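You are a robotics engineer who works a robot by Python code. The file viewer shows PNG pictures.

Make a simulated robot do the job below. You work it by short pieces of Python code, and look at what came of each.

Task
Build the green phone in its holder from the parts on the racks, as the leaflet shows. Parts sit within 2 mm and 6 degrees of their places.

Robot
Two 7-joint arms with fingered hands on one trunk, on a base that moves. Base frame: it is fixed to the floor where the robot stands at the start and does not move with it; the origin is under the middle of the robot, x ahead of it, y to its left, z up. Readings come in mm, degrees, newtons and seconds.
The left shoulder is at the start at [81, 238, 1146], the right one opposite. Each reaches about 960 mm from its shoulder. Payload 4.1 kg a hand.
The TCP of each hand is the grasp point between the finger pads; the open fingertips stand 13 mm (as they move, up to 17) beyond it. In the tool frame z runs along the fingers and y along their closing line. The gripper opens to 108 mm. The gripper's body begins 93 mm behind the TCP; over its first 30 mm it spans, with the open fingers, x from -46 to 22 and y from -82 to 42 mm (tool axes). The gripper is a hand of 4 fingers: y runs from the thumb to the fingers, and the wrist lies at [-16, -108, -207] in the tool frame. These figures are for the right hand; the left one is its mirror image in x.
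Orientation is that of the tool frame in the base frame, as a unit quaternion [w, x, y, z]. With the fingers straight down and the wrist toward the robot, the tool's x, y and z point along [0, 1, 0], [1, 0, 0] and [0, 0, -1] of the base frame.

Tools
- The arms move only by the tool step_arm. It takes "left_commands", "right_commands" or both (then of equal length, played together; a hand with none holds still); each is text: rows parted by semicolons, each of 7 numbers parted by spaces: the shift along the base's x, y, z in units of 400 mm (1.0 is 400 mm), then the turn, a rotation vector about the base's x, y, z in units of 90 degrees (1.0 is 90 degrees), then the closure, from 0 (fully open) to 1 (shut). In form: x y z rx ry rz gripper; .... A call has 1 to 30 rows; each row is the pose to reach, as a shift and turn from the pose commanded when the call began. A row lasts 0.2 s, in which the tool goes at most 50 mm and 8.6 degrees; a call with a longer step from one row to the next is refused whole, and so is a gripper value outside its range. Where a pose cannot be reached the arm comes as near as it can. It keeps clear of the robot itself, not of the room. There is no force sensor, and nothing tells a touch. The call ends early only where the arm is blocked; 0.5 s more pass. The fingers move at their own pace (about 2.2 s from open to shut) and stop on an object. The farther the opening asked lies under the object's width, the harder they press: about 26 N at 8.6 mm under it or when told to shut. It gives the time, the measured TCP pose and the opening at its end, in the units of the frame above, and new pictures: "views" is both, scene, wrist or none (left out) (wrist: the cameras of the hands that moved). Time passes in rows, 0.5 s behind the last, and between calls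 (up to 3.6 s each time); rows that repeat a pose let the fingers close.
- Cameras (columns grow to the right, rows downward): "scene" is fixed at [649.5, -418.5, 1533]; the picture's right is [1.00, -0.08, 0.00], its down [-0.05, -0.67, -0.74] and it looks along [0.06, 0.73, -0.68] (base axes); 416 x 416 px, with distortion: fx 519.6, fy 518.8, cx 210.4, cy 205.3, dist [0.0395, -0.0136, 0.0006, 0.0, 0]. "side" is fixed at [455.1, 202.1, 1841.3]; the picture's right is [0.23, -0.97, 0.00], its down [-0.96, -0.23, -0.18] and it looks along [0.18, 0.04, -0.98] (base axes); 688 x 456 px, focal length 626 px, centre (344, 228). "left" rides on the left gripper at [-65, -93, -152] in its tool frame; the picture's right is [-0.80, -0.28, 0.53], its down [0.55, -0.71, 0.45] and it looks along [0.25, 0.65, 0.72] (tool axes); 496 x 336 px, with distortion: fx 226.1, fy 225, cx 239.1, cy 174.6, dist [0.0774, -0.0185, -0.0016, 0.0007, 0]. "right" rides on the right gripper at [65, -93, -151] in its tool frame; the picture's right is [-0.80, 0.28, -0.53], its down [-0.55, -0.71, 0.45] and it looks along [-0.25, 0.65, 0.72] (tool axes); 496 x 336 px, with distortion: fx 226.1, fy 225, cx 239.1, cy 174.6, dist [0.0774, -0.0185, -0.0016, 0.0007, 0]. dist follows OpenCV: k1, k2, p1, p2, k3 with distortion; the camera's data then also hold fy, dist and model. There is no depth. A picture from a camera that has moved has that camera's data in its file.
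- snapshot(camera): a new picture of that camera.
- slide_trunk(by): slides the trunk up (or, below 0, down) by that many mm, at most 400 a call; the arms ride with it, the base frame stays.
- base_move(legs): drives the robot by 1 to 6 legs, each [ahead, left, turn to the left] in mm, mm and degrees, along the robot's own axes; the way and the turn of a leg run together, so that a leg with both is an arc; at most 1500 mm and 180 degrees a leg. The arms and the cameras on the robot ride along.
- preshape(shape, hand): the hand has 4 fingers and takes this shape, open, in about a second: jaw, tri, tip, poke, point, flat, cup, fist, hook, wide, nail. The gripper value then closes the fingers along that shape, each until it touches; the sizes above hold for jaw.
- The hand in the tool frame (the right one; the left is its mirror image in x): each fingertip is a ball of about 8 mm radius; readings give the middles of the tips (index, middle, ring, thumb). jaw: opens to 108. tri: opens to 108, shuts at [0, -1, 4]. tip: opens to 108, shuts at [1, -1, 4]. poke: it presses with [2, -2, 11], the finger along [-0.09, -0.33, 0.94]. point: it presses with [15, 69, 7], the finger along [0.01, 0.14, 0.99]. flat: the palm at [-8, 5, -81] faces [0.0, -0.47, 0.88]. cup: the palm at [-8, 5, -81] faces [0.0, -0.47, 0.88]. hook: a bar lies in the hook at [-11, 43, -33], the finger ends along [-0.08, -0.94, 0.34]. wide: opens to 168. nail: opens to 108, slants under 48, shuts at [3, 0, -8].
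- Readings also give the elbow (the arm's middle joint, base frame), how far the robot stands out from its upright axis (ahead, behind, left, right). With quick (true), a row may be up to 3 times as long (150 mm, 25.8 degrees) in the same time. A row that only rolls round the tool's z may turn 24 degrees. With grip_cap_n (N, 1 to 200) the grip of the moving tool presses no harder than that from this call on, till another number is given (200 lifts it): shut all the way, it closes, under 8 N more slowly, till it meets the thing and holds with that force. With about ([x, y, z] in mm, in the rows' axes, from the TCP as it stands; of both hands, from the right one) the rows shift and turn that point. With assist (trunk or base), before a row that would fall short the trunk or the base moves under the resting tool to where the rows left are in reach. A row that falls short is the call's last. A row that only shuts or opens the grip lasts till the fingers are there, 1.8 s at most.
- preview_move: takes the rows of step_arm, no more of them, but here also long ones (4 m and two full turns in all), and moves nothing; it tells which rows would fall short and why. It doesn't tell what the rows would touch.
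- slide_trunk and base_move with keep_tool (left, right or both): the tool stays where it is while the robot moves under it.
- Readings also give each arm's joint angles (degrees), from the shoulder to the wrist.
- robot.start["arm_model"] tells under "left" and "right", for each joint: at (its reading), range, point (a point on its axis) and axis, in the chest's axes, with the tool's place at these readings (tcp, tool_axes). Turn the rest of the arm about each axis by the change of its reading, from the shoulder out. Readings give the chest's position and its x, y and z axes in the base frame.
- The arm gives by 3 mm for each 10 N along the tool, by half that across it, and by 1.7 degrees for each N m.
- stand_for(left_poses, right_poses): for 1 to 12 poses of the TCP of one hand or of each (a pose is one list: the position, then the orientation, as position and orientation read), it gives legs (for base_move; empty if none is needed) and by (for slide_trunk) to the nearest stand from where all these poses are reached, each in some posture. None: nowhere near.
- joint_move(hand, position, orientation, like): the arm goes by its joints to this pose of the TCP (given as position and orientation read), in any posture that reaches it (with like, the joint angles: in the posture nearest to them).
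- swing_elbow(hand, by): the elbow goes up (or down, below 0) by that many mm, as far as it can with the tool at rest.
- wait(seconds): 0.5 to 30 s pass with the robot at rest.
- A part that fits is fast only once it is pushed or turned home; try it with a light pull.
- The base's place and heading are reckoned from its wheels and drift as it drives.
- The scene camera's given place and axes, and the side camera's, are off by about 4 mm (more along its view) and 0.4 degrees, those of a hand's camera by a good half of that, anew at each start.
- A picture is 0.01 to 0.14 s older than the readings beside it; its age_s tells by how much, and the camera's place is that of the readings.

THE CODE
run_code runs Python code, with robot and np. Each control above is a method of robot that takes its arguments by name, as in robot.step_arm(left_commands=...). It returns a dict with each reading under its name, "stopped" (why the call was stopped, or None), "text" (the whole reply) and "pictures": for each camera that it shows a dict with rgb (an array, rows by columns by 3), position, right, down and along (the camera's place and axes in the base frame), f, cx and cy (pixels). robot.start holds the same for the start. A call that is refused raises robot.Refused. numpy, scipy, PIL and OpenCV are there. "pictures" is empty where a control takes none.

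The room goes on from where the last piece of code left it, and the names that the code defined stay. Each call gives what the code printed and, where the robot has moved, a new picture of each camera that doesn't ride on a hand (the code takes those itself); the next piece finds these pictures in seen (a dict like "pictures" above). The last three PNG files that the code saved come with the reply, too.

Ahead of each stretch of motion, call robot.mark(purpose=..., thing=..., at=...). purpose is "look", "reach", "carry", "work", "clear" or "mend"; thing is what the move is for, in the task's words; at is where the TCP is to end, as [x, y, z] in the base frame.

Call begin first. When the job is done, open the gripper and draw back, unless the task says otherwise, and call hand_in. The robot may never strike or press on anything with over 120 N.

Request:
begin()

```text
The code runs in /workdir/runs/start0.
clock: 0.0
left_position: [527.3, 421.6, 1122.0]
left_orientation: [-0.005, 0.707, 0.707, 0.002]
left_opening: 107.9
left_shape: jaw
left_fingertips: [[-8.9, 60.5, 4.7], [10.1, 62.1, 4.3], [28.2, 61.6, 0.7], [6.6, -60.9, 1.2]]
left_joint angles: [25.5, 86.3, 9.5, 131.6, 82.0, -91.9, 47.2]
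left_elbow: [164.8, 611.5, 1149.9]
right_position: [620.5, -59.0, 1063.2]
right_orientation: [0.002, 0.708, 0.707, -0.001]
right_opening: 107.8
right_shape: jaw
right_fingertips: [[8.3, 61.0, 4.3], [-9.8, 61.6, 3.4], [-27.7, 62.1, -0.9], [-6.8, -61.2, 1.5]]
right_joint angles: [90.5, 49.5, -59.6, 104.7, -113.5, 92.0, -108.4]
right_elbow: [428.5, -403.3, 1236.6]
trunk travel left (down, up): [-650.0, 290.0]
robot x, y, heading: [0.6, 0.8, -0.2]
stands out: [702.0, 288.0, 691.0, 468.0]
chest position: [22.4, 1.5, 1143.8]
chest axes: [[0.9998, 0.0, -0.0204], [0.0, 1.0, -0.0013], [0.0204, 0.0013, 0.9998]]
at 0 s; pictures: scene, side
```

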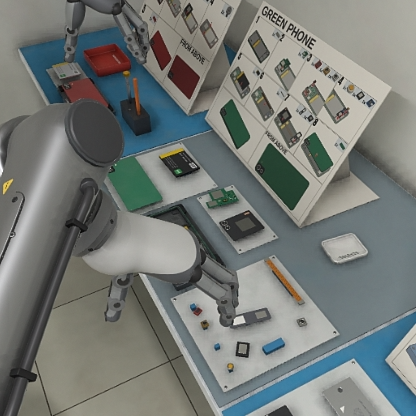

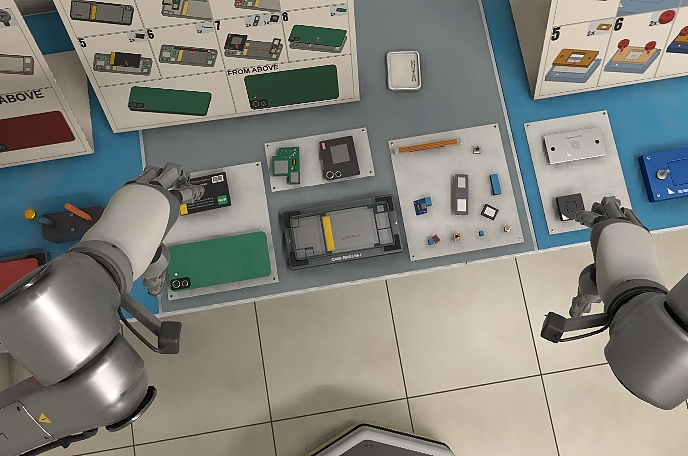

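```python
import numpy as np, cv2
from PIL import Image
print(robot.start.keys())
for k,v in robot.start.items():
    if k not in('pictures','text'): print(k,v)
for k,p in robot.start['pictures'].items():
    print(k,{a:(b if a!='rgb' else b.shape) for a,b in p.items()})
def save(name,rgb,box=None,s=1):
    im=Image.fromarray(rgb)
    if box: im=im.crop(box)
    im=im.resize((int(im.width*s),int(im.height*s)),Image.BICUBIC); im.save(name)
P=robot.start['pictures']
save('a.png',P['scene']['rgb'],(200,0,400,230),5)
save('b.png',P['side']['rgb'],(150,110,550,310),3.5)
save('c.png',P['side']['rgb'],(50,0,380,140),4)
```

```text
dict_keys(['stopped', 'text', 'clock', 'left_position', 'left_orientation', 'left_opening', 'left_shape', 'left_fingertips', 'left_joint angles', 'left_elbow', 'right_position', 'right_orientation', 'right_opening', 'right_shape', 'right_fingertips', 'right_joint angles', 'right_elbow', 'trunk travel left (down, up)', 'robot x, y, heading', 'stands out', 'chest position', 'chest axes', 'pictures', 'arm_model'])
stopped None
clock 0.0
left_position [527.3, 421.6, 1122.0]
left_orientation [-0.005, 0.707, 0.707, 0.002]
left_opening 107.9
left_shape jaw
left_fingertips [[-8.9, 60.5, 4.7], [10.1, 62.1, 4.3], [28.2, 61.6, 0.7], [6.6, -60.9, 1.2]]
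left_joint angles [25.5, 86.3, 9.5, 131.6, 82.0, -91.9, 47.2]
left_elbow [164.8, 611.5, 1149.9]
right_position [620.5, -59.0, 1063.2]
right_orientation [0.002, 0.708, 0.707, -0.001]
right_opening 107.8
right_shape jaw
right_fingertips [[8.3, 61.0, 4.3], [-9.8, 61.6, 3.4], [-27.7, 62.1, -0.9], [-6.8, -61.2, 1.5]]
right_joint angles [90.5, 49.5, -59.6, 104.7, -113.5, 92.0, -108.4]
right_elbow [428.5, -403.3, 1236.6]
trunk travel left (down, up) [-650.0, 290.0]
robot x, y, heading [0.6, 0.8, -0.2]
stands out [702.0, 288.0, 691.0, 468.0]
chest position [22.4, 1.5, 1143.8]
chest axes [[0.9998, 0.0, -0.0204], [0.0, 1.0, -0.0013], [0.0204, 0.0013, 0.9998]]
arm_model {'left': {'at': [25.51, 86.32, 9.52, 131.58, 82.01, -91.92, 47.23], 'range': [[-66.0, 170.0], [-23.0, 147.0], [-147.0, 147.0], [2.0, 144.0], [-164.0, 164.0], [-115.0, 115.0], [-172.0, 172.0]], 'point': [[46.7, 164.1, -0.8], [56.0, 237.1, 1.5], [73.7, 350.6, -1.5], [140.6, 611.8, 9.4], [214.6, 554.7, 67.9], [365.1, 432.8, 198.8], [399.8, 433.3, 156.1]], 'axis': [[0.0061, -0.9549, -0.2967], [0.8939, -0.1278, 0.4296], [-0.154, -0.9877, 0.0265], [0.563, -0.1098, -0.8192], [-0.5052, 0.7387, -0.4462], [-0.5695, -0.6738, -0.4707], [-0.6311, -0.0085, 0.7757]], 'slides': [False, False, False, False, False, False, False], 'tcp': [481.0, 418.8, -4.2], 'tool_axes': [[0.0001, 0.9999, 0.0111], [0.9993, -0.0005, 0.0371], [0.0371, 0.011, -0.9992]]}, 'right': {'at': [90.51, 49.51, -59.63, 104.69, -113.55, 91.96, -108.44], 'range': [[-66.0, 170.0], [-23.0, 147.0], [-147.0, 147.0], [2.0, 144.0], [-164.0, 164.0], [-115.0, 115.0], [-172.0, 172.0]], 'point': [[46.7, -167.2, -1.2], [68.0, -234.3, 20.1], [164.7, -292.8, 40.9], [404.4, -402.4, 98.5], [457.3, -311.0, 130.2], [459.6, -77.6, 141.8], [494.6, -77.6, 99.3]], 'axis': [[-0.006, -0.9557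, 0.2942], [0.0283, -0.2942, -0.9553], [0.8415, -0.5088, 0.1817], [-0.2972, -0.1552, 0.9421], [0.223, 0.9481, 0.2265], [-0.7323, 0.3163, -0.603], [0.6354, -0.0011, -0.7722]], 'slides': [False, False, False, False, False, False, False], 'tcp': [576.6, -61.6, -60.4], 'tool_axes': [[0.0007, 1.0, -0.0008], [0.9991, -0.0007, 0.0427], [0.0427, -0.0009, -0.9991]]}}
scene {'position': array([ 649.5, -418.5, 1533. ]), 'right': array([ 0.9971, -0.0765,  0.    ]), 'down': array([-0.0517, -0.6738, -0.7371]), 'along': array([ 0.0564,  0.7349, -0.6758]), 'f': 519.6, 'cx': 210.4, 'cy': 205.3, 'fy': 518.8, 'dist': array([ 0.0395, -0.0136,  0.0006,  0.    ,  0.    ]), 'model': 'radial', 'age_s': 0.074, 'rgb': (416, 416, 3)}
right {'position': array([ 527.8,    5.9, 1213.5]), 'right': array([ 0.281 , -0.7965,  0.5353]), 'down': array([-0.7051, -0.5497, -0.4479]), 'along': array([ 0.651 , -0.2516, -0.7161]), 'f': 226.1, 'cx': 239.1, 'cy': 174.6, 'fy': 225.0, 'dist': array([ 0.0774, -0.0185, -0.0016,  0.0007,  0.    ]), 'model': 'radial', 'age_s': 0.092, 'rgb': (336, 496, 3)}
left {'position': array([ 435.9,  355.6, 1272.4]), 'right': array([-0.2846, -0.7941, -0.5371]), 'down': array([-0.707 ,  0.5522, -0.4418]), 'along': array([ 0.6474,  0.254 , -0.7186]), 'f': 226.1, 'cx': 239.1, 'cy': 174.6, 'fy': 225.0, 'dist': array([ 0.0774, -0.0185, -0.0016,  0.0007,  0.    ]), 'model': 'radial', 'age_s': 0.066, 'rgb': (336, 496, 3)}
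side {'position': array([ 455.1,  202.1, 1841.3]), 'right': array([ 0.2314, -0.9729,  0.    ]), 'down': array([-0.9563, -0.2274, -0.1837]), 'along': array([ 0.1787,  0.0425, -0.983 ]), 'f': 626.4, 'cx': 344.0, 'cy': 228.0, 'age_s': 0.084, 'rgb': (456, 688, 3)}
at 0 s; pictures: a.png, b.png, c.png
```

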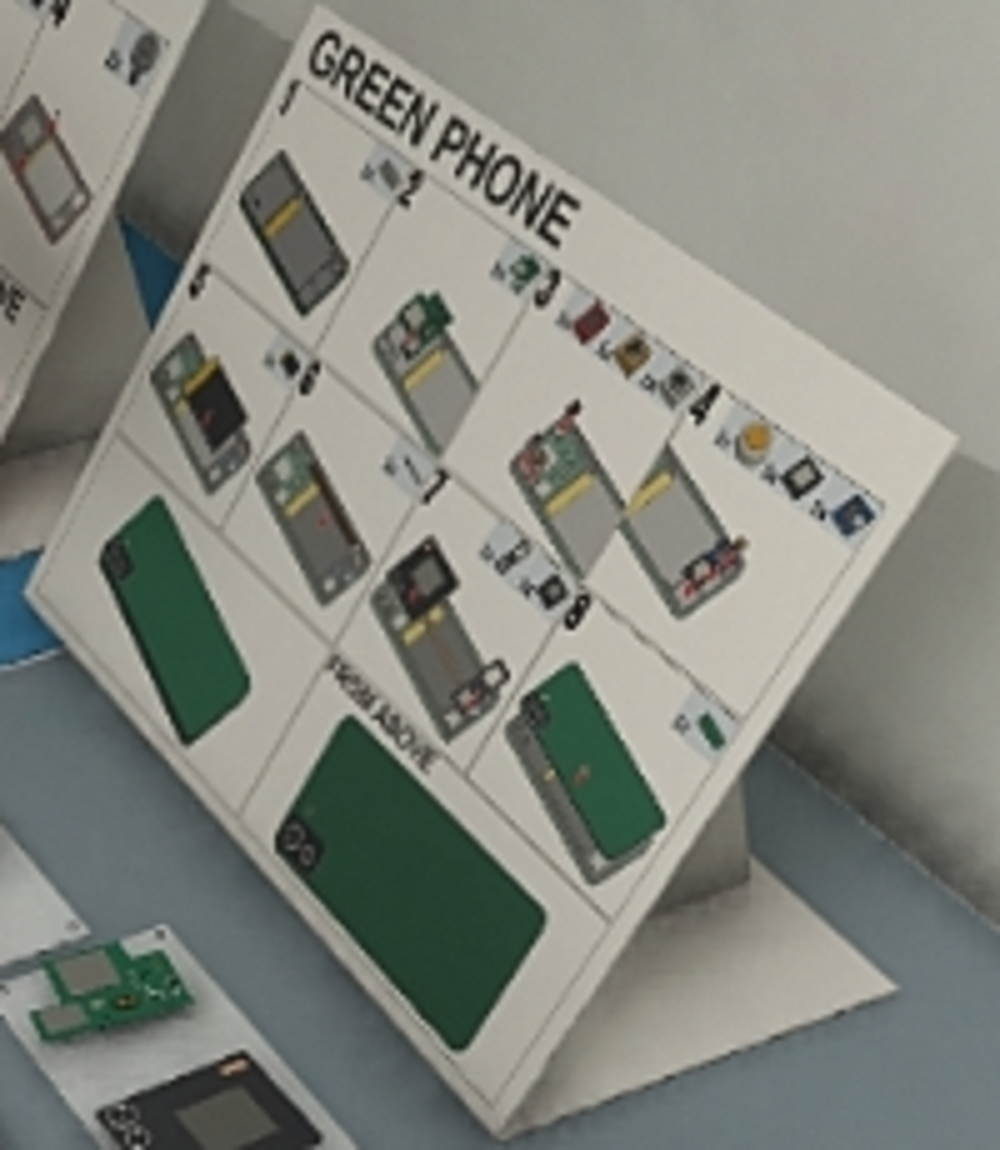

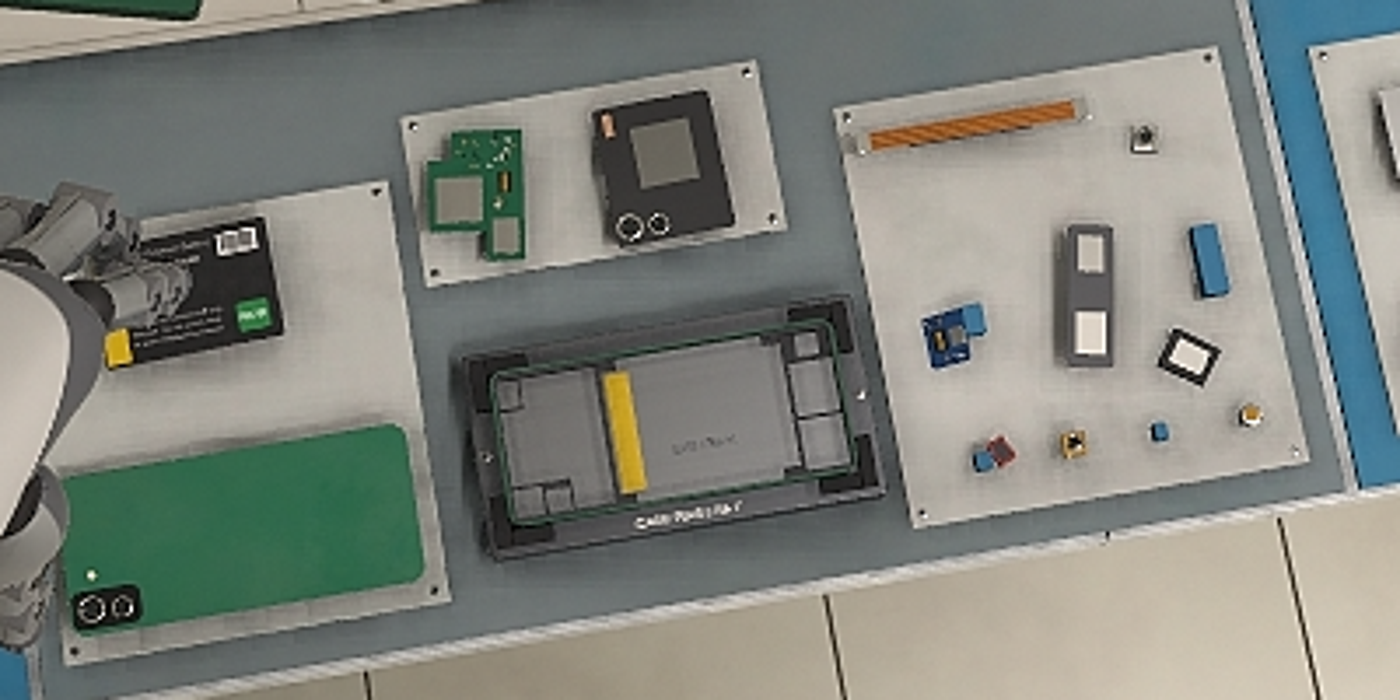

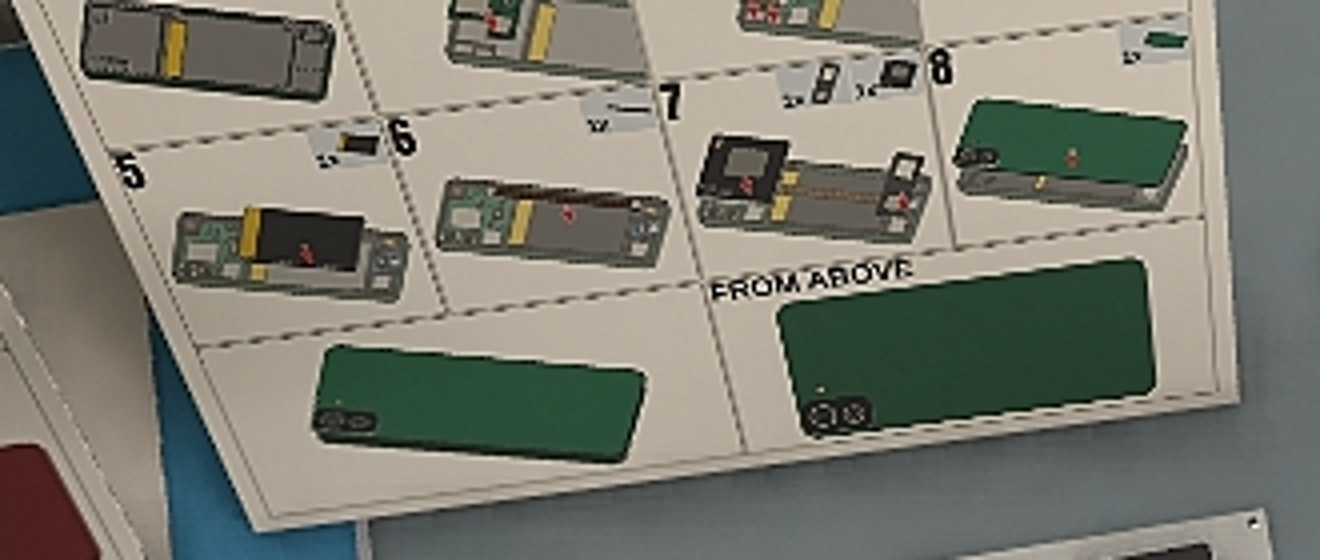

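```python
save('a.png',P['left']['rgb'],None,2.5)
save('b.png',P['right']['rgb'],None,2.5)
save('c.png',P['scene']['rgb'],(90,130,380,400),4)
```

```text
at 0 s; pictures: a.png, b.png, c.png
```

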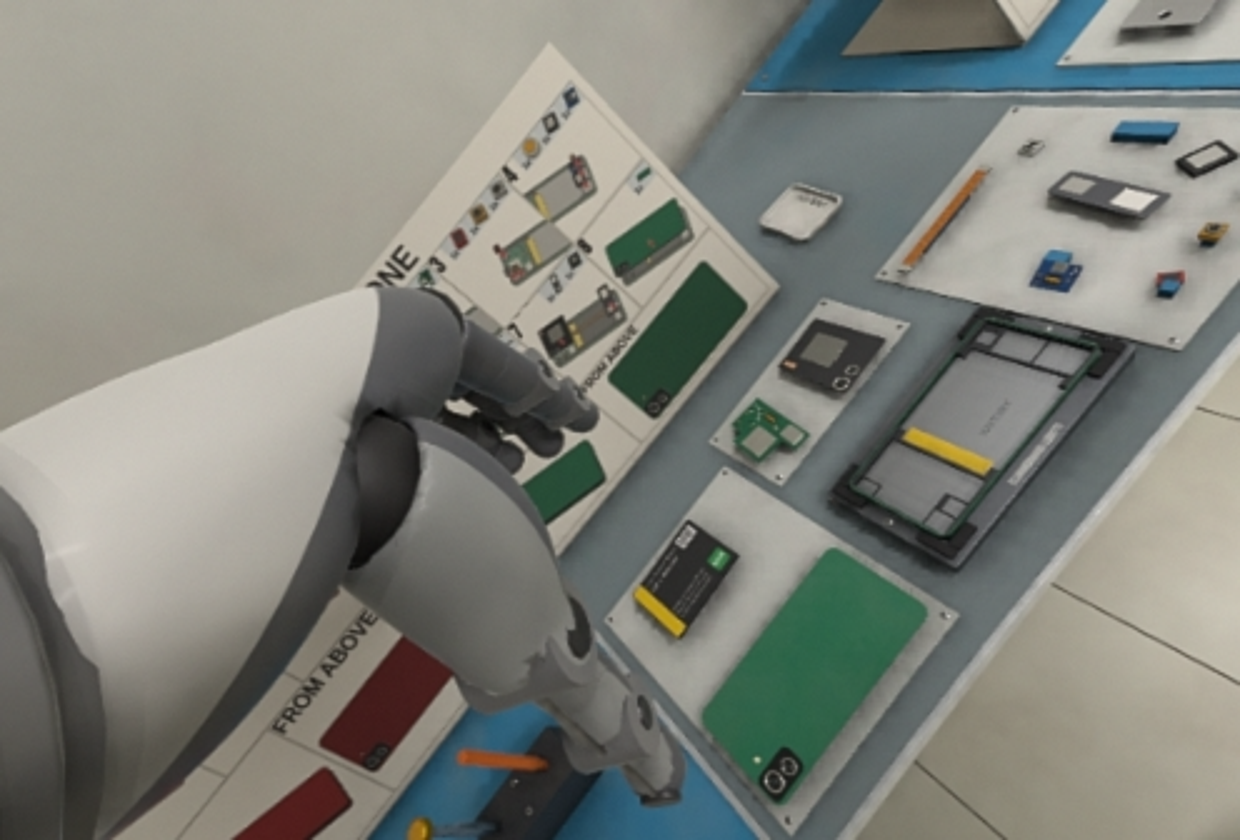

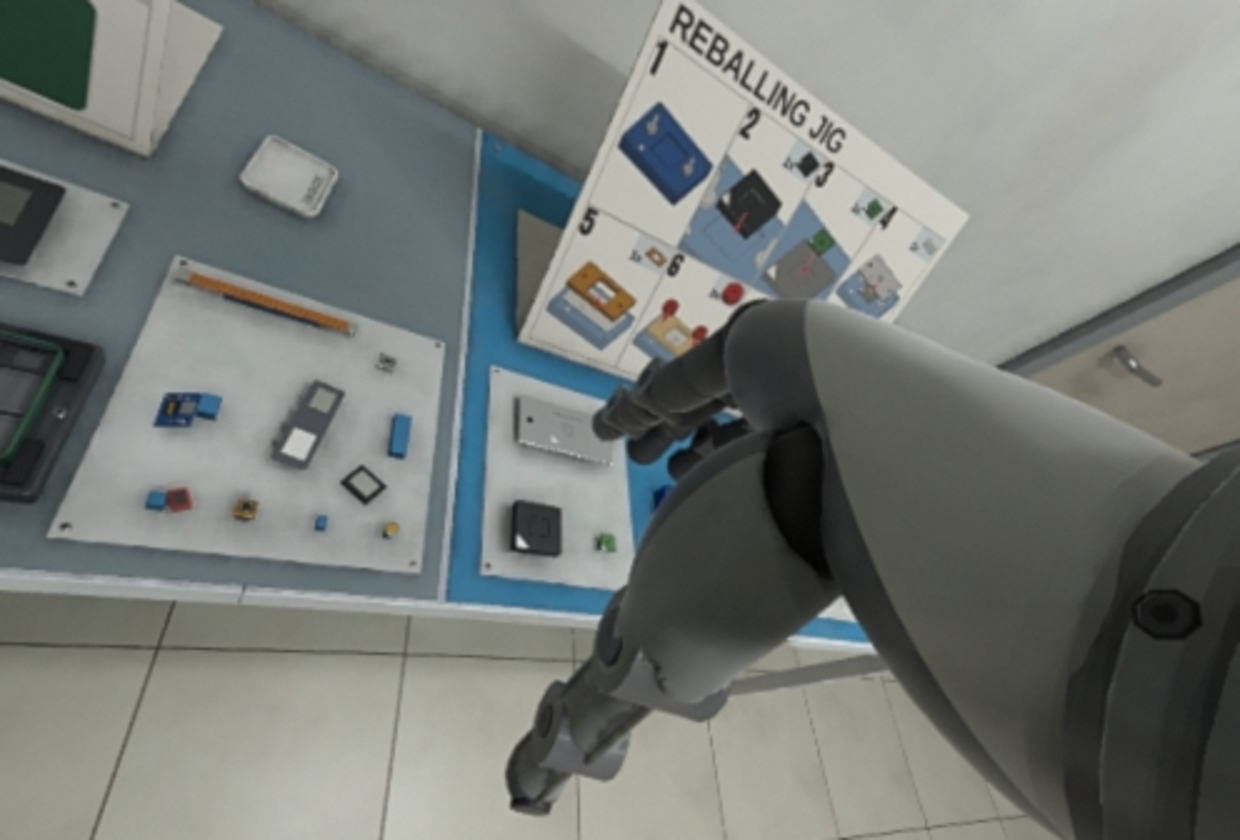

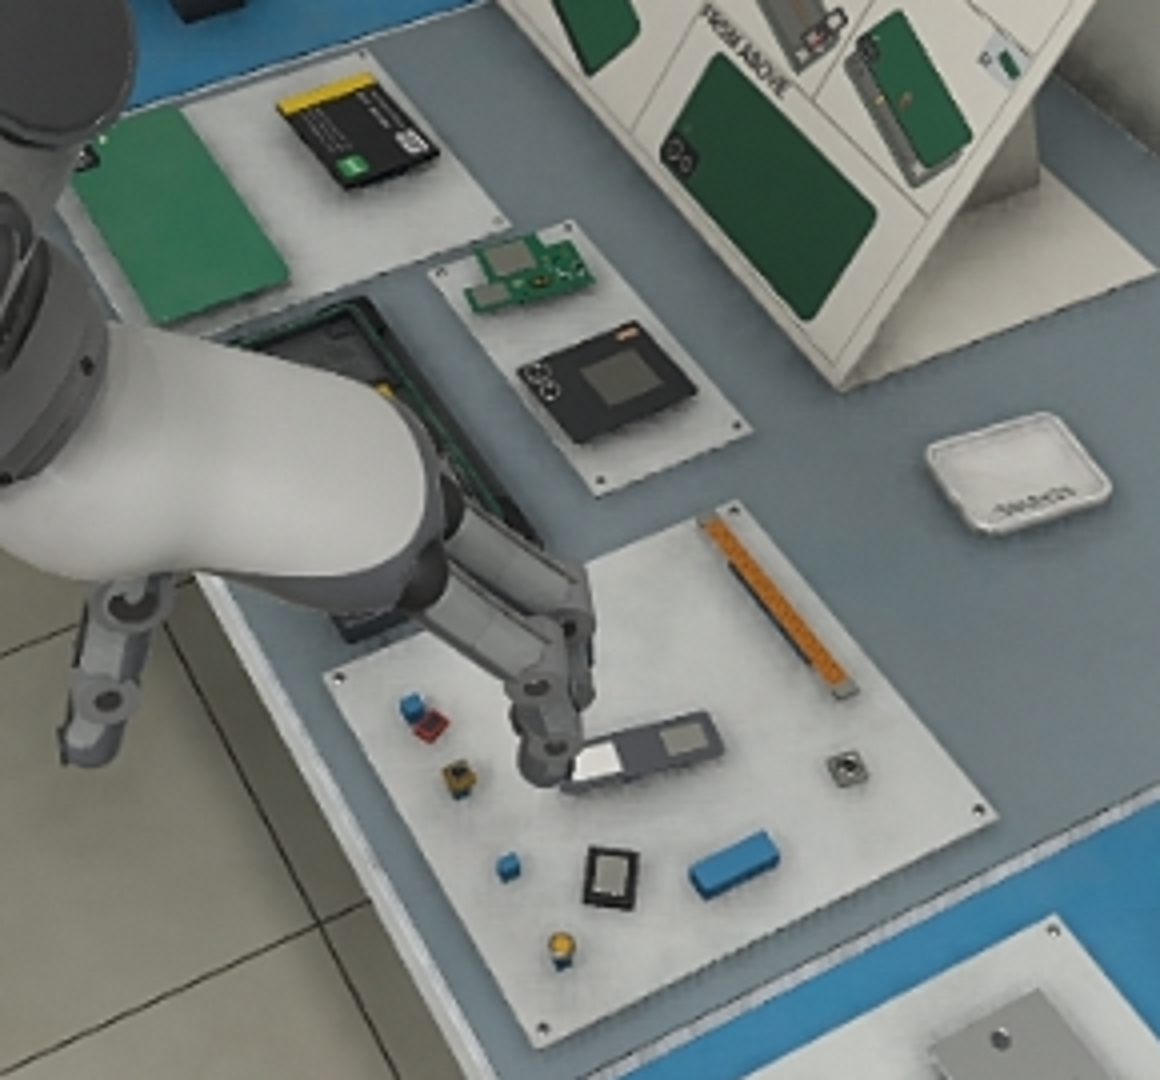

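```python
from scipy.spatial.transform import Rotation as Rot
from scipy.optimize import least_squares
def Kmat(p): return np.array([[p['f'],0,p['cx']],[0,p.get('fy',p['f']),p['cy']],[0,0,1.]])
def Dist(p): return np.array(p.get('dist',np.zeros(5)),float)
def Rc(p):
    R=np.array([p['right'],p['down'],p['along']],float)
    u,s,vt=np.linalg.svd(R); return u@vt
def proj(p,X):
    X=np.atleast_2d(np.array(X,float))
    Y=(X-p['position'])@Rc(p).T
    x=Y[:,0]/Y[:,2]; y=Y[:,1]/Y[:,2]
    k1,k2,p1,p2,k3=Dist(p); r2=x*x+y*y
    rad=1+k1*r2+k2*r2*r2+k3*r2**3
    xd=x*rad+2*p1*x*y+p2*(r2+2*x*x); yd=y*rad+p1*(r2+2*y*y)+2*p2*x*y
    K=Kmat(p)
    return np.stack([K[0,0]*xd+K[0,2],K[1,1]*yd+K[1,2]],1)
def ray(p,uv):
    uv=np.array(uv,float).reshape(-1,1,2)
    n=cv2.undistortPointsIter(uv,Kmat(p),Dist(p),None,None,(cv2.TERM_CRITERIA_COUNT|cv2.TERM_CRITERIA_EPS,50,1e-9)).reshape(-1,2)
    d=np.c_[n,np.ones(len(n))]@Rc(p)
    return d/np.linalg.norm(d,axis=1,keepdims=True)
def onz(p,uv,z):
    d=ray(p,uv); t=(z-p['position'][2])/d[:,2]
    return p['position']+d*t[:,None]
def tri(obs):
    A=np.zeros((3,3));b=np.zeros(3)
    for p,uv in obs:
        d=ray(p,uv)[0]; M=np.eye(3)-np.outer(d,d); A+=M;b+=M@p['position']
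    X=np.linalg.solve(A,b)
    return X,[np.round(proj(p,X)[0]-uv,1) for p,uv in obs]
def unz(pt,s,o=(0,0)): return (np.array(pt,float)+0.5)/s-0.5+np.array(o)
sd=[(847,117),(1207,57),(1295,452),(922,514)]
sc=[(735,511),(979,811),(543,1028),(338,678)]
rt=[(181,265),(438,345),(413,566),(66,526)]
lf=[(893,273),(1016,110),None,(1175,340)]
for i in range(4):
    o=[(P['side'],unz(sd[i],3.5,(150,110))),(P['scene'],unz(sc[i],4,(90,130))),(P['right'],unz(rt[i],2.5))]
    if lf[i]: o.append((P['left'],unz(lf[i],2.5)))
    print(tri(o))
a=robot.snapshot(camera='side'); print(a.keys()); 
b=a['pictures']['side']['rgb'].astype(float)-P['side']['rgb']
print(b.std(), a['clock'] if 'clock' in a else None)
print(a['text'])
```

```text
(array([803.29017688, 200.30197711, 821.86259849]), [array([ 0.8, -0.6]), array([-4.6,  2.5]), array([ 3. , -2.8]), array([-2. ,  0.9])])
(array([875.46540406,  37.15947185, 821.75476041]), [array([ 0.3, -1.6]), array([-4. ,  2.3]), array([ 1.7, -2.6]), array([-0.1,  1.6])])
(array([693.36862742, -39.76017776, 817.30468654]), [array([-0.5, -1.6]), array([-4.9,  2.9]), array([ 1. , -3.2])])
(array([623.4143975 , 124.54544487, 820.98686261]), [array([ 0.5, -1.7]), array([-3.7,  1. ]), array([ 3.1, -3.3]), array([-0.1,  1.2])])
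dict_keys(['stopped', 'text', 'taken', 'pictures'])
1.1487255869866941 None
taken
at 0 s; pictures: none, as the robot has not moved
```

```python
def avgsnap(cam,n=6):
    ps=[robot.snapshot(camera=cam)['pictures'][cam] for i in range(n)]
    p=dict(ps[-1]); p['rgb']=np.clip(np.mean([q['rgb'].astype(float) for q in ps],0)+0.5,0,255).astype(np.uint8)
    return p
S0={c:avgsnap(c,8) for c in ['side','scene','left','right']}
def rect(p,O,U,V,ur,vr,s,interp=cv2.INTER_CUBIC):
    # image: columns along U, rows along -V
    us=np.arange(ur[0],ur[1],1/s); vs=np.arange(vr[1],vr[0],-1/s)
    uu,vv=np.meshgrid(us,vs)
    X=np.array(O,float)+uu[...,None]*np.array(U)+vv[...,None]*np.array(V)
    uv=proj(p,X.reshape(-1,3)).reshape(len(vs),len(us),2).astype(np.float32)
    return cv2.remap(p['rgb'],uv[...,0],uv[...,1],interp)
# leaflet corners
o=[(P['scene'],unz((958,438),5,(200,0))),(P['left'],unz((549,42),2.5))]
print('TR',tri(o))
o=[(P['scene'],unz((503,1138),5,(200,0))),(P['left'],unz((779,287),2.5)),(P['side'],unz((1238,402),4,(50,0))),(P['right'],unz((147,156),2.5))]
print('BR',tri(o))
o=[(P['scene'],unz((24,596),5,(200,0))),(P['side'],unz((256,530),4,(50,0)))]
print('BL',tri(o))
print(onz(P['side'],[(360,425),(310,455),(415,435),(460,455)],300))
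print(onz(P['side'],[(162,314),(536,250)],817))
```

```text
TR (array([1008.17273749,  329.80195847, 1088.71274322]), [array([-0.4,  1.1]), array([-0.7, -0.6])])
BR (array([868.96739177, 273.96044047, 820.73454868]), [array([-3.7,  2.5]), array([0.1, 0.8]), array([-0.1, -2.4]), array([ 2. , -2.8])])
BL (array([714.5271386 , 666.6689671 , 823.97265181]), [array([-1.4,  0.5]), array([ 0.1, -2.2])])
[[ 283.10494029  122.31885001  300.        ]
 [ 190.16648385  221.03146662  300.        ]
 [ 291.0429595    -8.96698818  300.        ]
 [ 271.52889952 -121.0865487   300.        ]]
[[434.97341252 500.73793427 817.        ]
 [678.7497121  -70.87205269 817.        ]]
at 0 s; pictures: none, as the robot has not moved
```

```python
BR=np.array([869,274,821.]);TR=np.array([1008,330,1088.7]);BL=np.array([714.5,666.7,824.])
U=(BR-BL)/np.linalg.norm(BR-BL); V=(TR-BR); V-=U*(V@U); V/=np.linalg.norm(V)
print(np.linalg.norm(BR-BL),np.linalg.norm(TR-BR),U,V)
LU,LV,LO=U,V,BL
Image.fromarray(rect(S0['scene'],BL,U,V,(-10,440),(-10,320),3.2)).save('a.png')
Image.fromarray(rect(S0['left'],BL,U,V,(-10,440),(-10,320),3.2)).save('b.png')
Image.fromarray(rect(S0['side'],BL,U,V,(-10,440),(-10,230),3.2)).save('c.png')
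```

```text
422.01011836210756 306.7903029758275 [ 0.36610497 -0.93054641 -0.00710883] [0.45683114 0.1730653  0.87255585]
at 0 s; pictures: a.png, b.png, c.png
```

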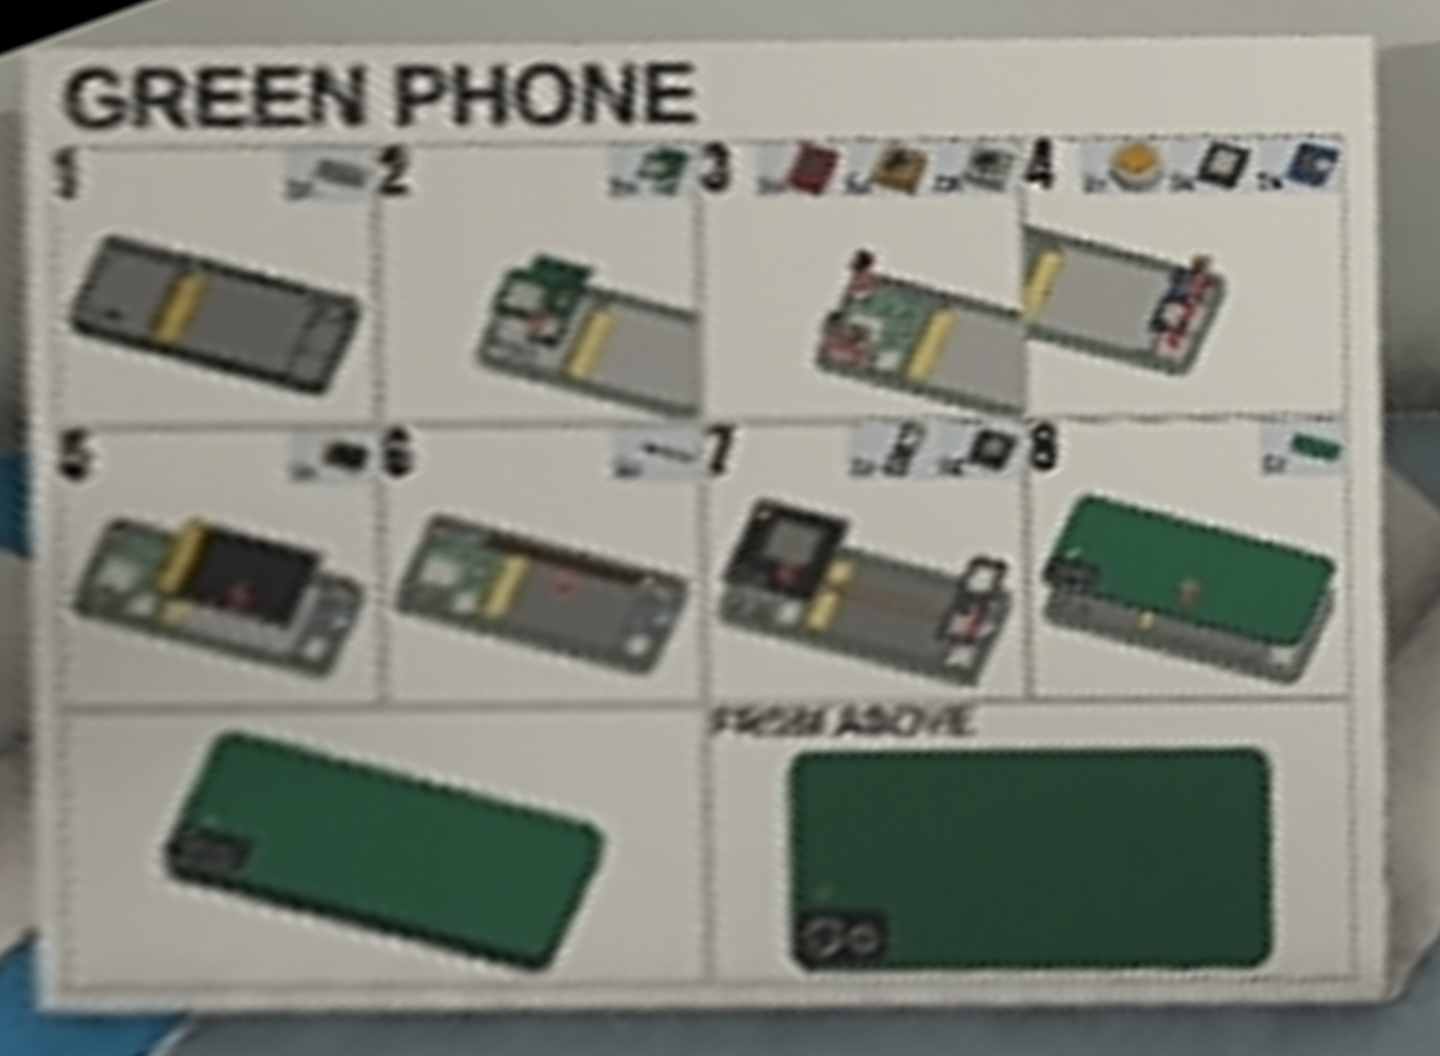

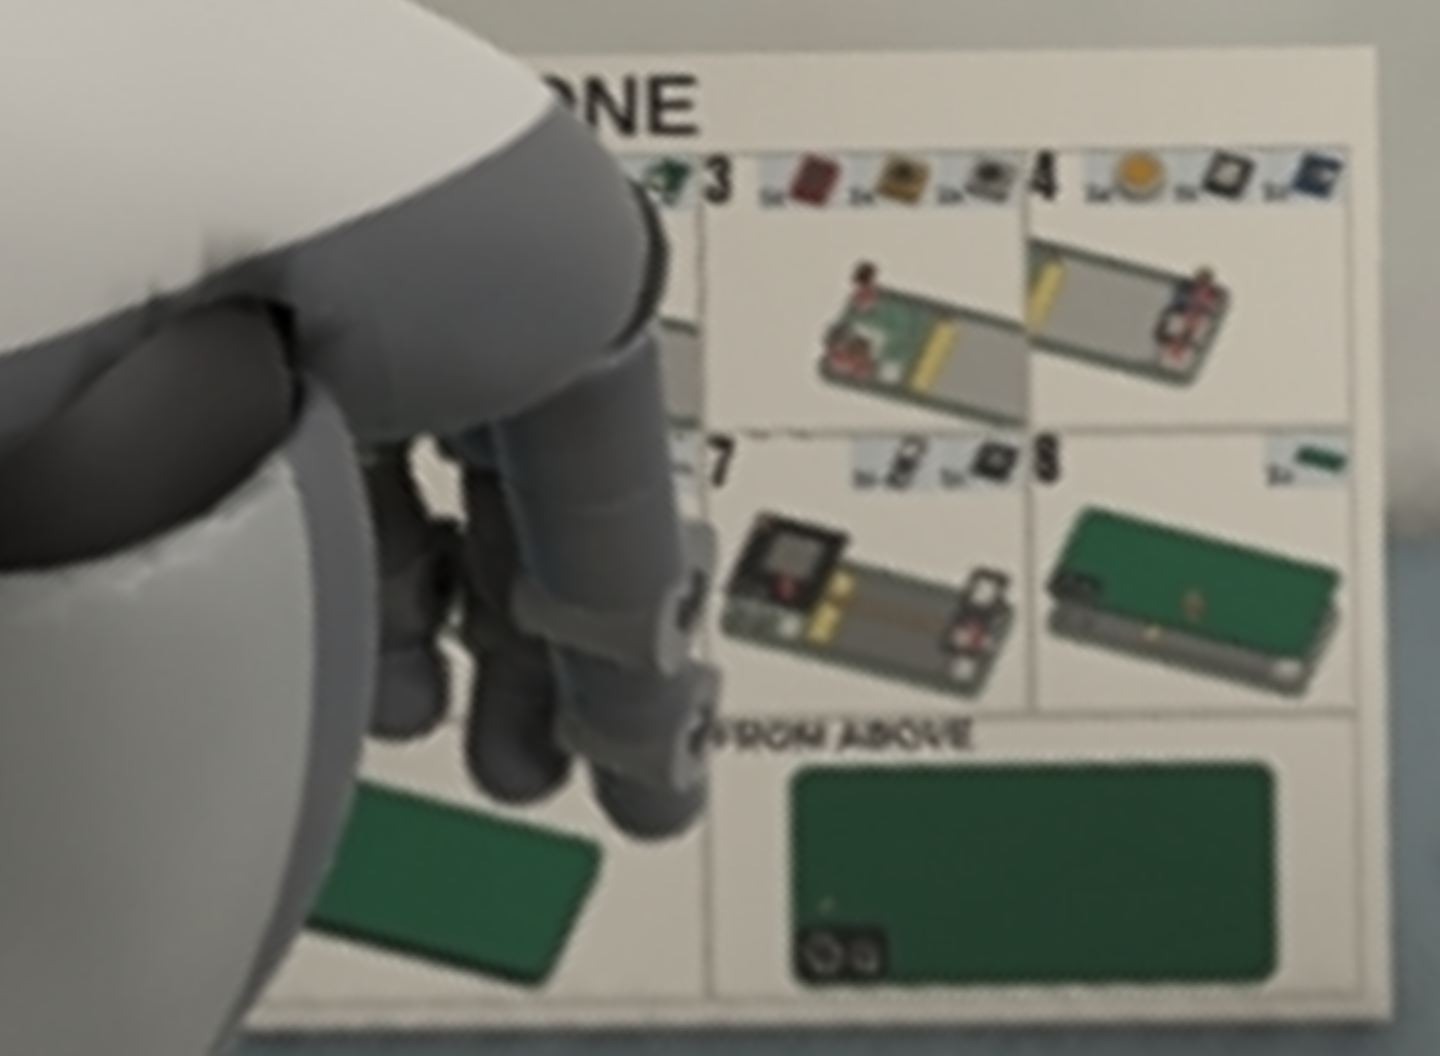

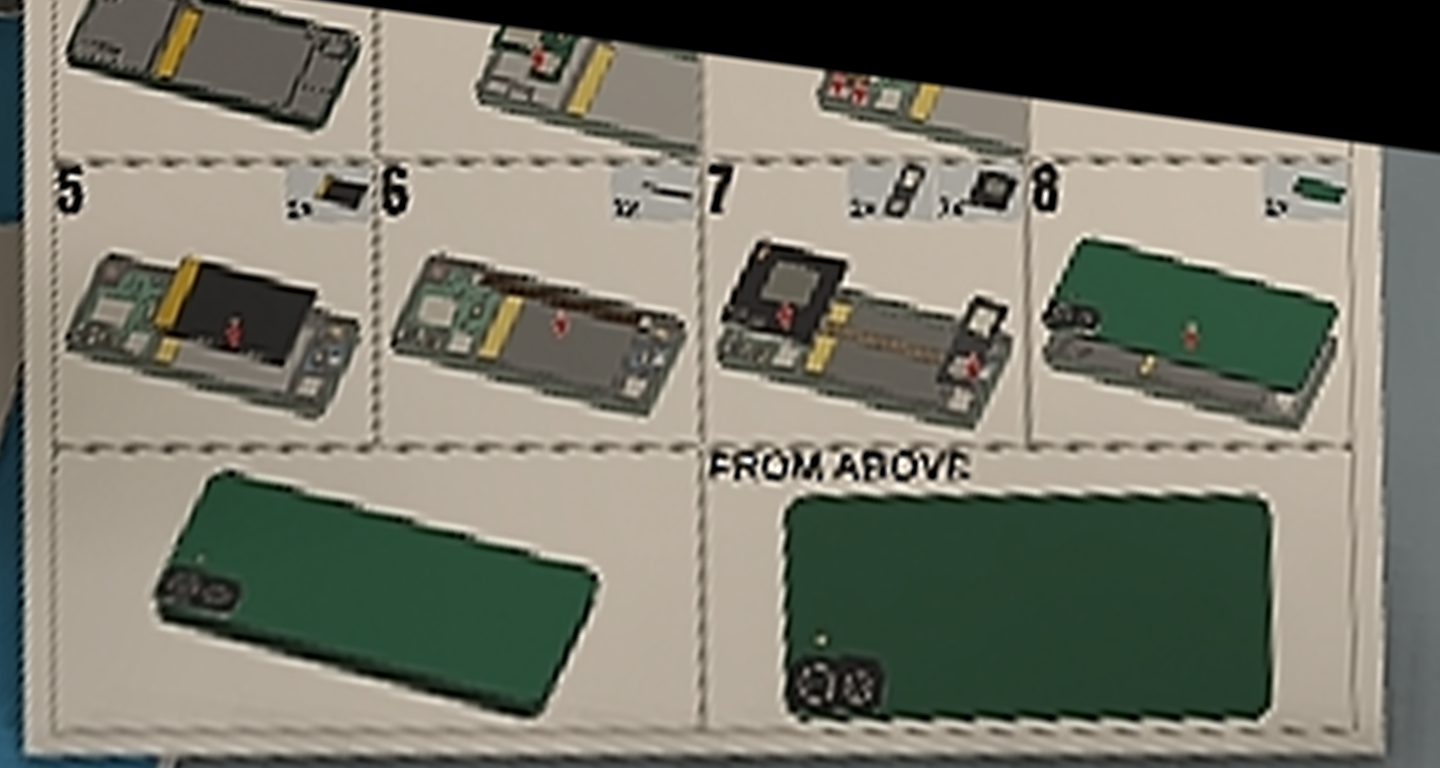

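```python
th=np.radians(23.0)
BU=np.array([np.sin(th),-np.cos(th),0]); BV=np.array([np.cos(th),np.sin(th),0]); BO=np.array([600,240,0.])
def B2W(u,v,z): return BO+u*BU+v*BV+np.array([0,0,z])
def W2B(X):
    X=np.array(X,float)-BO; return np.stack([X@BU,X@BV,X[...,2]],-1)
def top(p,ur,vr,z,s,grid=None,name=None,gamma=None):
    im=rect(p,BO+[0,0,z],BU,BV,ur,vr,s)
    if gamma: im=(255*(im/255.)**gamma).astype(np.uint8)
    im=np.ascontiguousarray(im)
    if grid:
        for u in np.arange(np.ceil(ur[0]/grid)*grid,ur[1],grid):
            x=int(round((u-ur[0])*s)); cv2.line(im,(x,0),(x,8),(255,0,0),1); cv2.putText(im,'%d'%u,(x+2,20),0,0.4,(255,0,0),1)
        for v in np.arange(np.ceil(vr[0]/grid)*grid,vr[1],grid):
            y=int(round((vr[1]-v)*s)); cv2.line(im,(0,y),(8,y),(255,0,0),1); cv2.putText(im,'%d'%v,(10,y+4),0,0.4,(255,0,0),1)
    if name: Image.fromarray(im).save(name)
    return im
top(S0['side'],(-300,320),(-70,230),826,2.5,20,'a.png');
top(S0['left'],(-300,320),(-70,230),826,2.5,20,'b.png');
top(S0['right'],(80,320),(-60,200),826,5,20,'c.png');
```

```text
at 0 s; pictures: a.png, b.png, c.png
```

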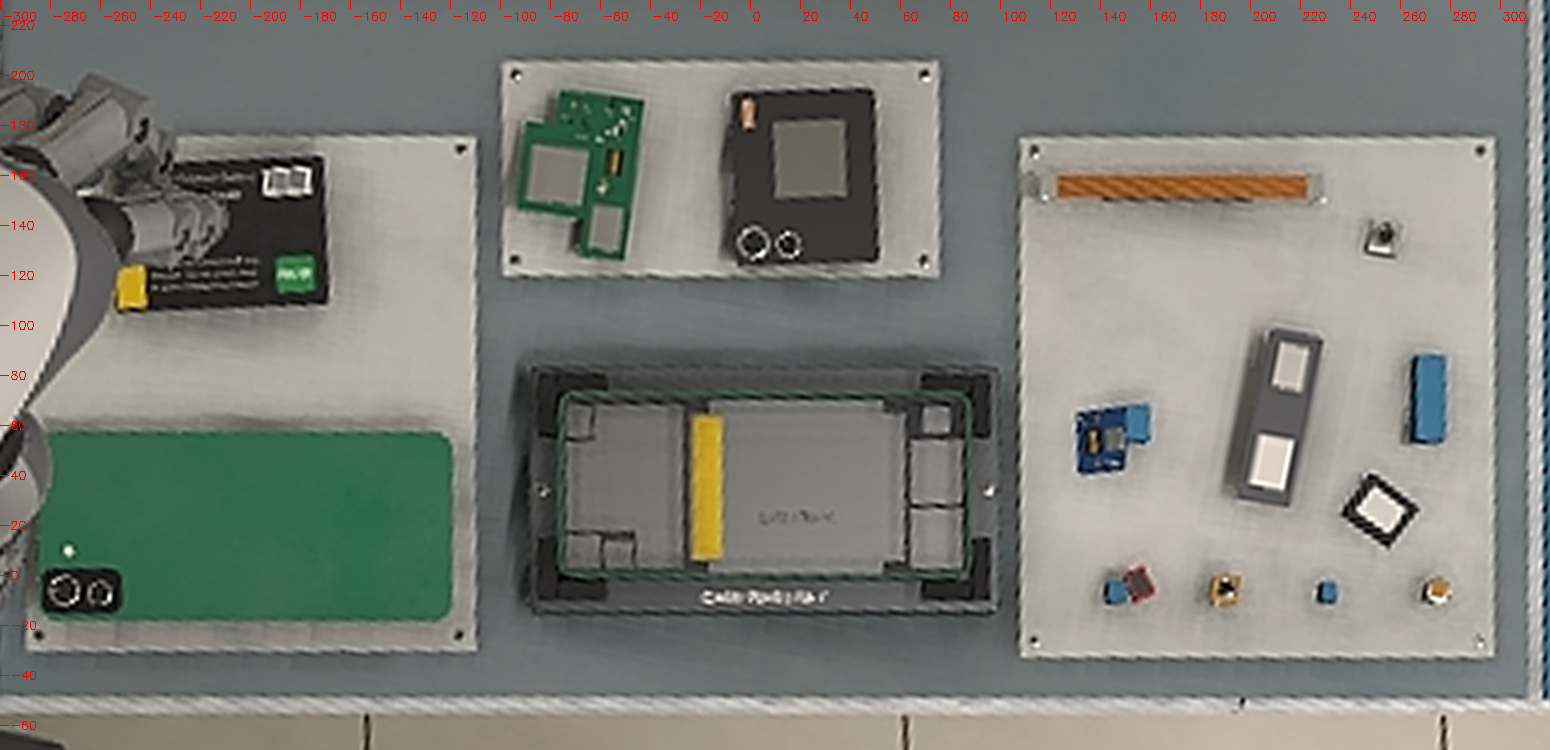

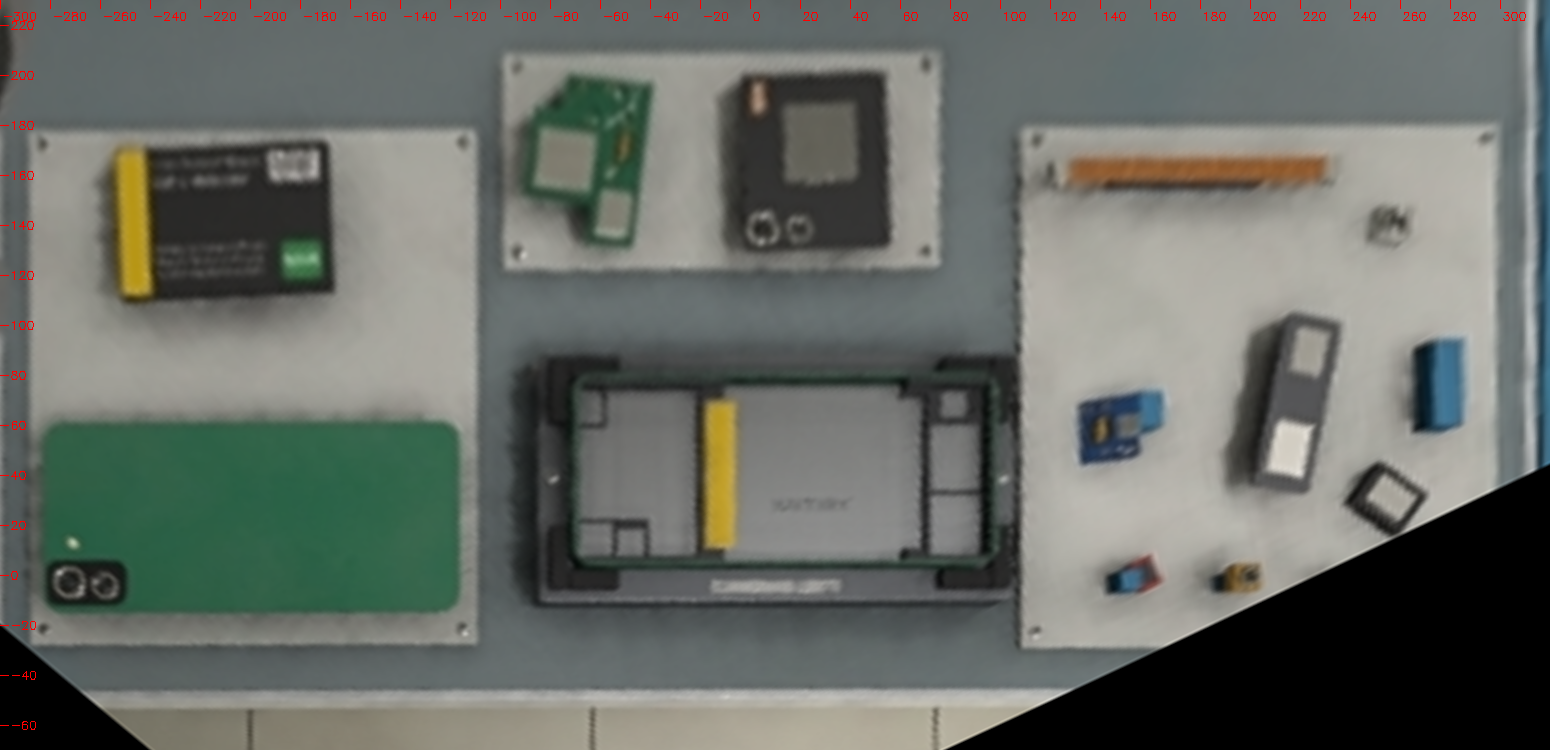

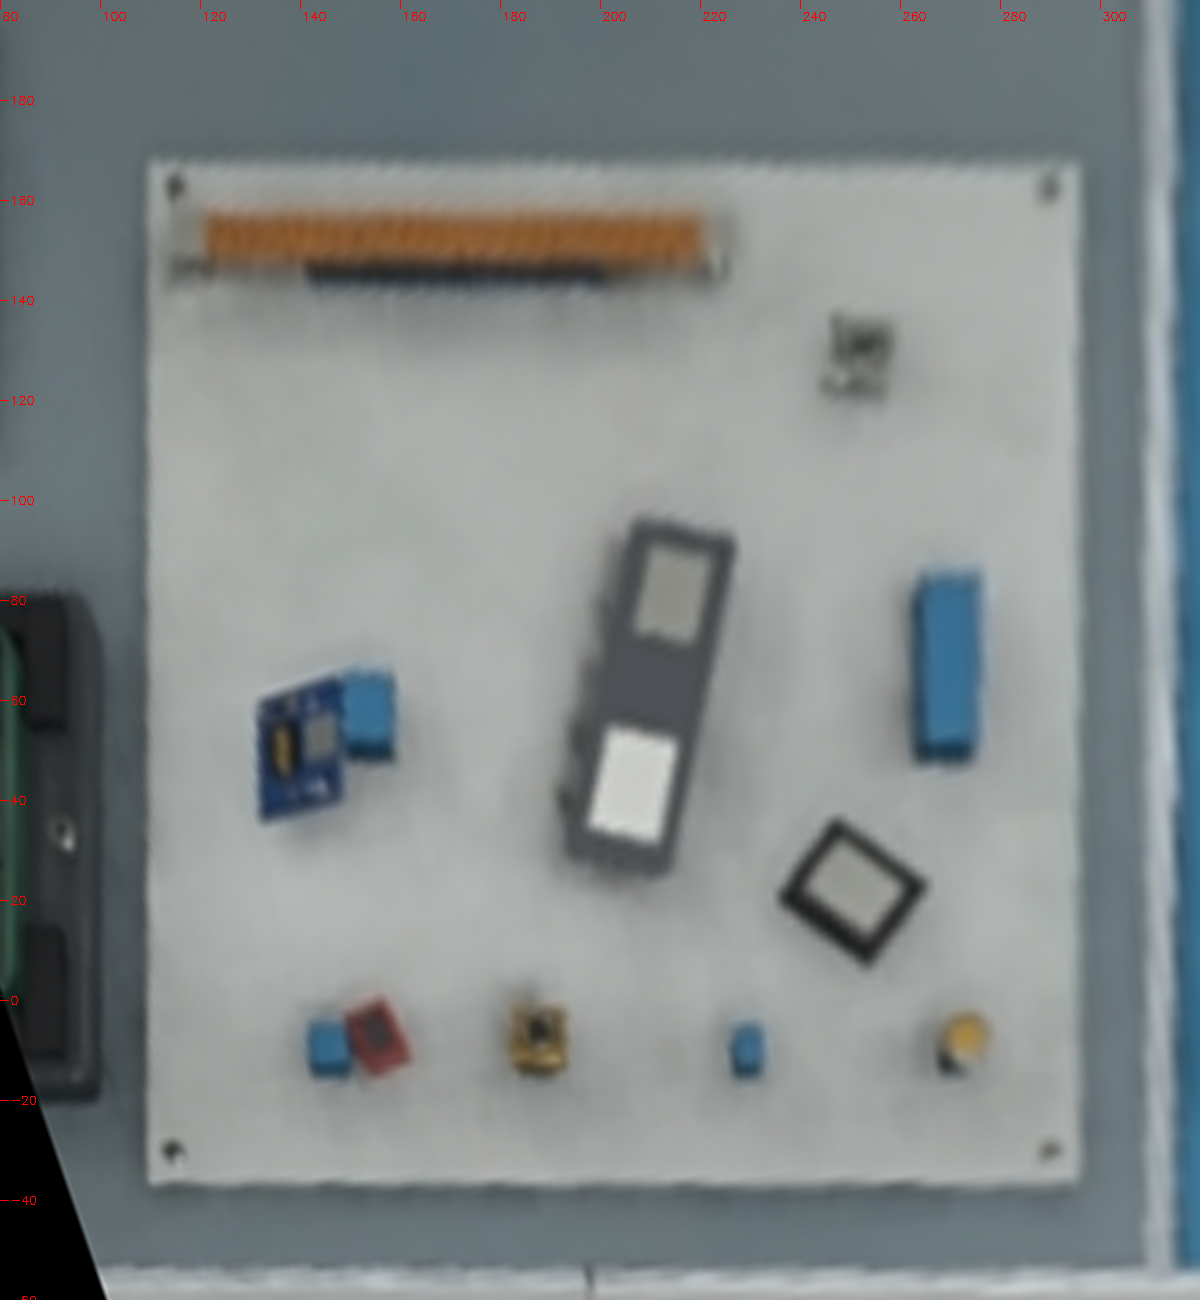

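```python
AM=robot.start['arm_model']
def fk(side,q,full=False):
    m=AM[side]; R=np.eye(3); t=np.zeros(3); pts=[]
    for i in range(7):
        a=np.array(m['axis'][i]); a=a/np.linalg.norm(a); p=np.array(m['point'][i])
        pts.append(R@p+t)
        Ri=Rot.from_rotvec(a*np.radians(q[i]-m['at'][i])).as_matrix()
        t=t+R@(p-Ri@p); R=R@Ri
    T=R@np.array(m['tcp'])+t; RT=R@np.array(m['tool_axes']).T
    return (T,RT,np.array(pts)) if full else (T,RT)
def Ryaw(phi):
    ps=np.radians(phi)+th
    return np.array([[-np.sin(ps),np.cos(ps),0],[np.cos(ps),np.sin(ps),0],[0,0,-1.]]).T
CA=np.array(robot.start['chest axes']).T; CP=np.array(robot.start['chest position'])
def ik(side,X,R,stand,q0):
    (bx,by,hd,dz)=stand
    Rb=Rot.from_euler('z',hd,degrees=True).as_matrix(); C=Rb@CA; c=Rb@CP+[bx,by,dz]
    Xc=C.T@(X-c); Rcx=C.T@R
    lo,hi=np.array(AM[side]['range']).T; mid=(lo+hi)/2; hw=(hi-lo)/2
    def f(q):
        T,RT=fk(side,q)
        return np.r_[T-Xc,300*Rot.from_matrix(RT@Rcx.T).as_rotvec(),3*((q-mid)/hw)**3]
    r=least_squares(f,np.clip(q0,lo+.1,hi-.1),bounds=(lo,hi),max_nfev=60)
    return r.x,np.linalg.norm(r.fun[:6]),np.min(np.minimum(r.x-lo,hi-r.x))
RP=[(155,-7,830,20),(188,-6,835,0),(188,-6,835,90),(252,130,830,0),(252,130,830,80),(250,22,830,55),(250,22,830,-35),(140,52,830,0),(170,153,835,0),(208,60,835,80),(-68,60,850,0),(-68,60,850,90),(-60,10,850,0),(-60,10,850,90),(74,40,850,0),(74,40,850,90)]
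LP=[(-65,160,835,0),(-65,160,835,-90),(-210,135,835,0),(-200,20,835,0),(20,160,835,0),(20,160,835,-90),(-50,35,850,0),(-50,35,850,-90),(20,35,850,0)]
for fw,lf_,dz in [(0,0,0),(100,0,0),(150,-40,0),(150,-40,80),(200,-40,80)]:
    b=fw*BV-lf_*BU; stand=(b[0],b[1],23,dz)
    print('stand',fw,lf_,dz)
    for side,PP in(('right',RP),('left',LP)):
        out=[]
        for u,v,z,ph in PP:
            q,e,mg=ik(side,B2W(u,v,z),Ryaw(ph),stand,np.array(AM[side]['at']))
            out.append('%d/%d'%(e,mg))
        print(side,' '.join(out))
```

```text
stand 0 0 0
right 0/45 0/37 0/0 0/34 0/0 0/0 0/41 0/42 0/39 0/1 0/46 0/5 0/47 0/5 0/43 0/3
left 0/50 13/19 0/53 0/30 0/40 23/18 0/39 0/49 0/39
stand 100 0 0
right 0/24 0/21 0/0 0/43 0/0 0/0 0/29 0/33 0/43 0/0 0/45 0/7 0/42 0/9 0/34 0/3
left 0/42 0/47 0/33 0/12 0/41 0/47 0/20 0/35 0/26
stand 150 -40 0
right 0/15 0/13 0/1 0/36 0/0 0/2 0/21 0/26 0/38 0/0 0/43 0/10 0/40 0/13 0/28 0/6
left 0/31 0/50 0/23 0/4 0/37 0/53 0/9 0/23 0/14
stand 150 -40 80
right 0/17 0/15 0/4 0/27 0/2 0/14 0/27 0/21 0/29 0/4 0/38 0/10 0/37 0/13 0/26 0/8
left 0/39 0/53 0/30 0/12 0/38 0/53 0/17 0/28 0/22
stand 200 -40 80
right 0/12 0/9 0/7 0/22 0/2 0/24 0/19 0/18 0/24 0/5 0/36 0/13 0/33 0/19 0/24 0/11
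left 0/30 0/45 0/22 0/6 0/33 0/48 0/10 0/19 0/15
at 0 s; pictures: none, as the robot has not moved
```

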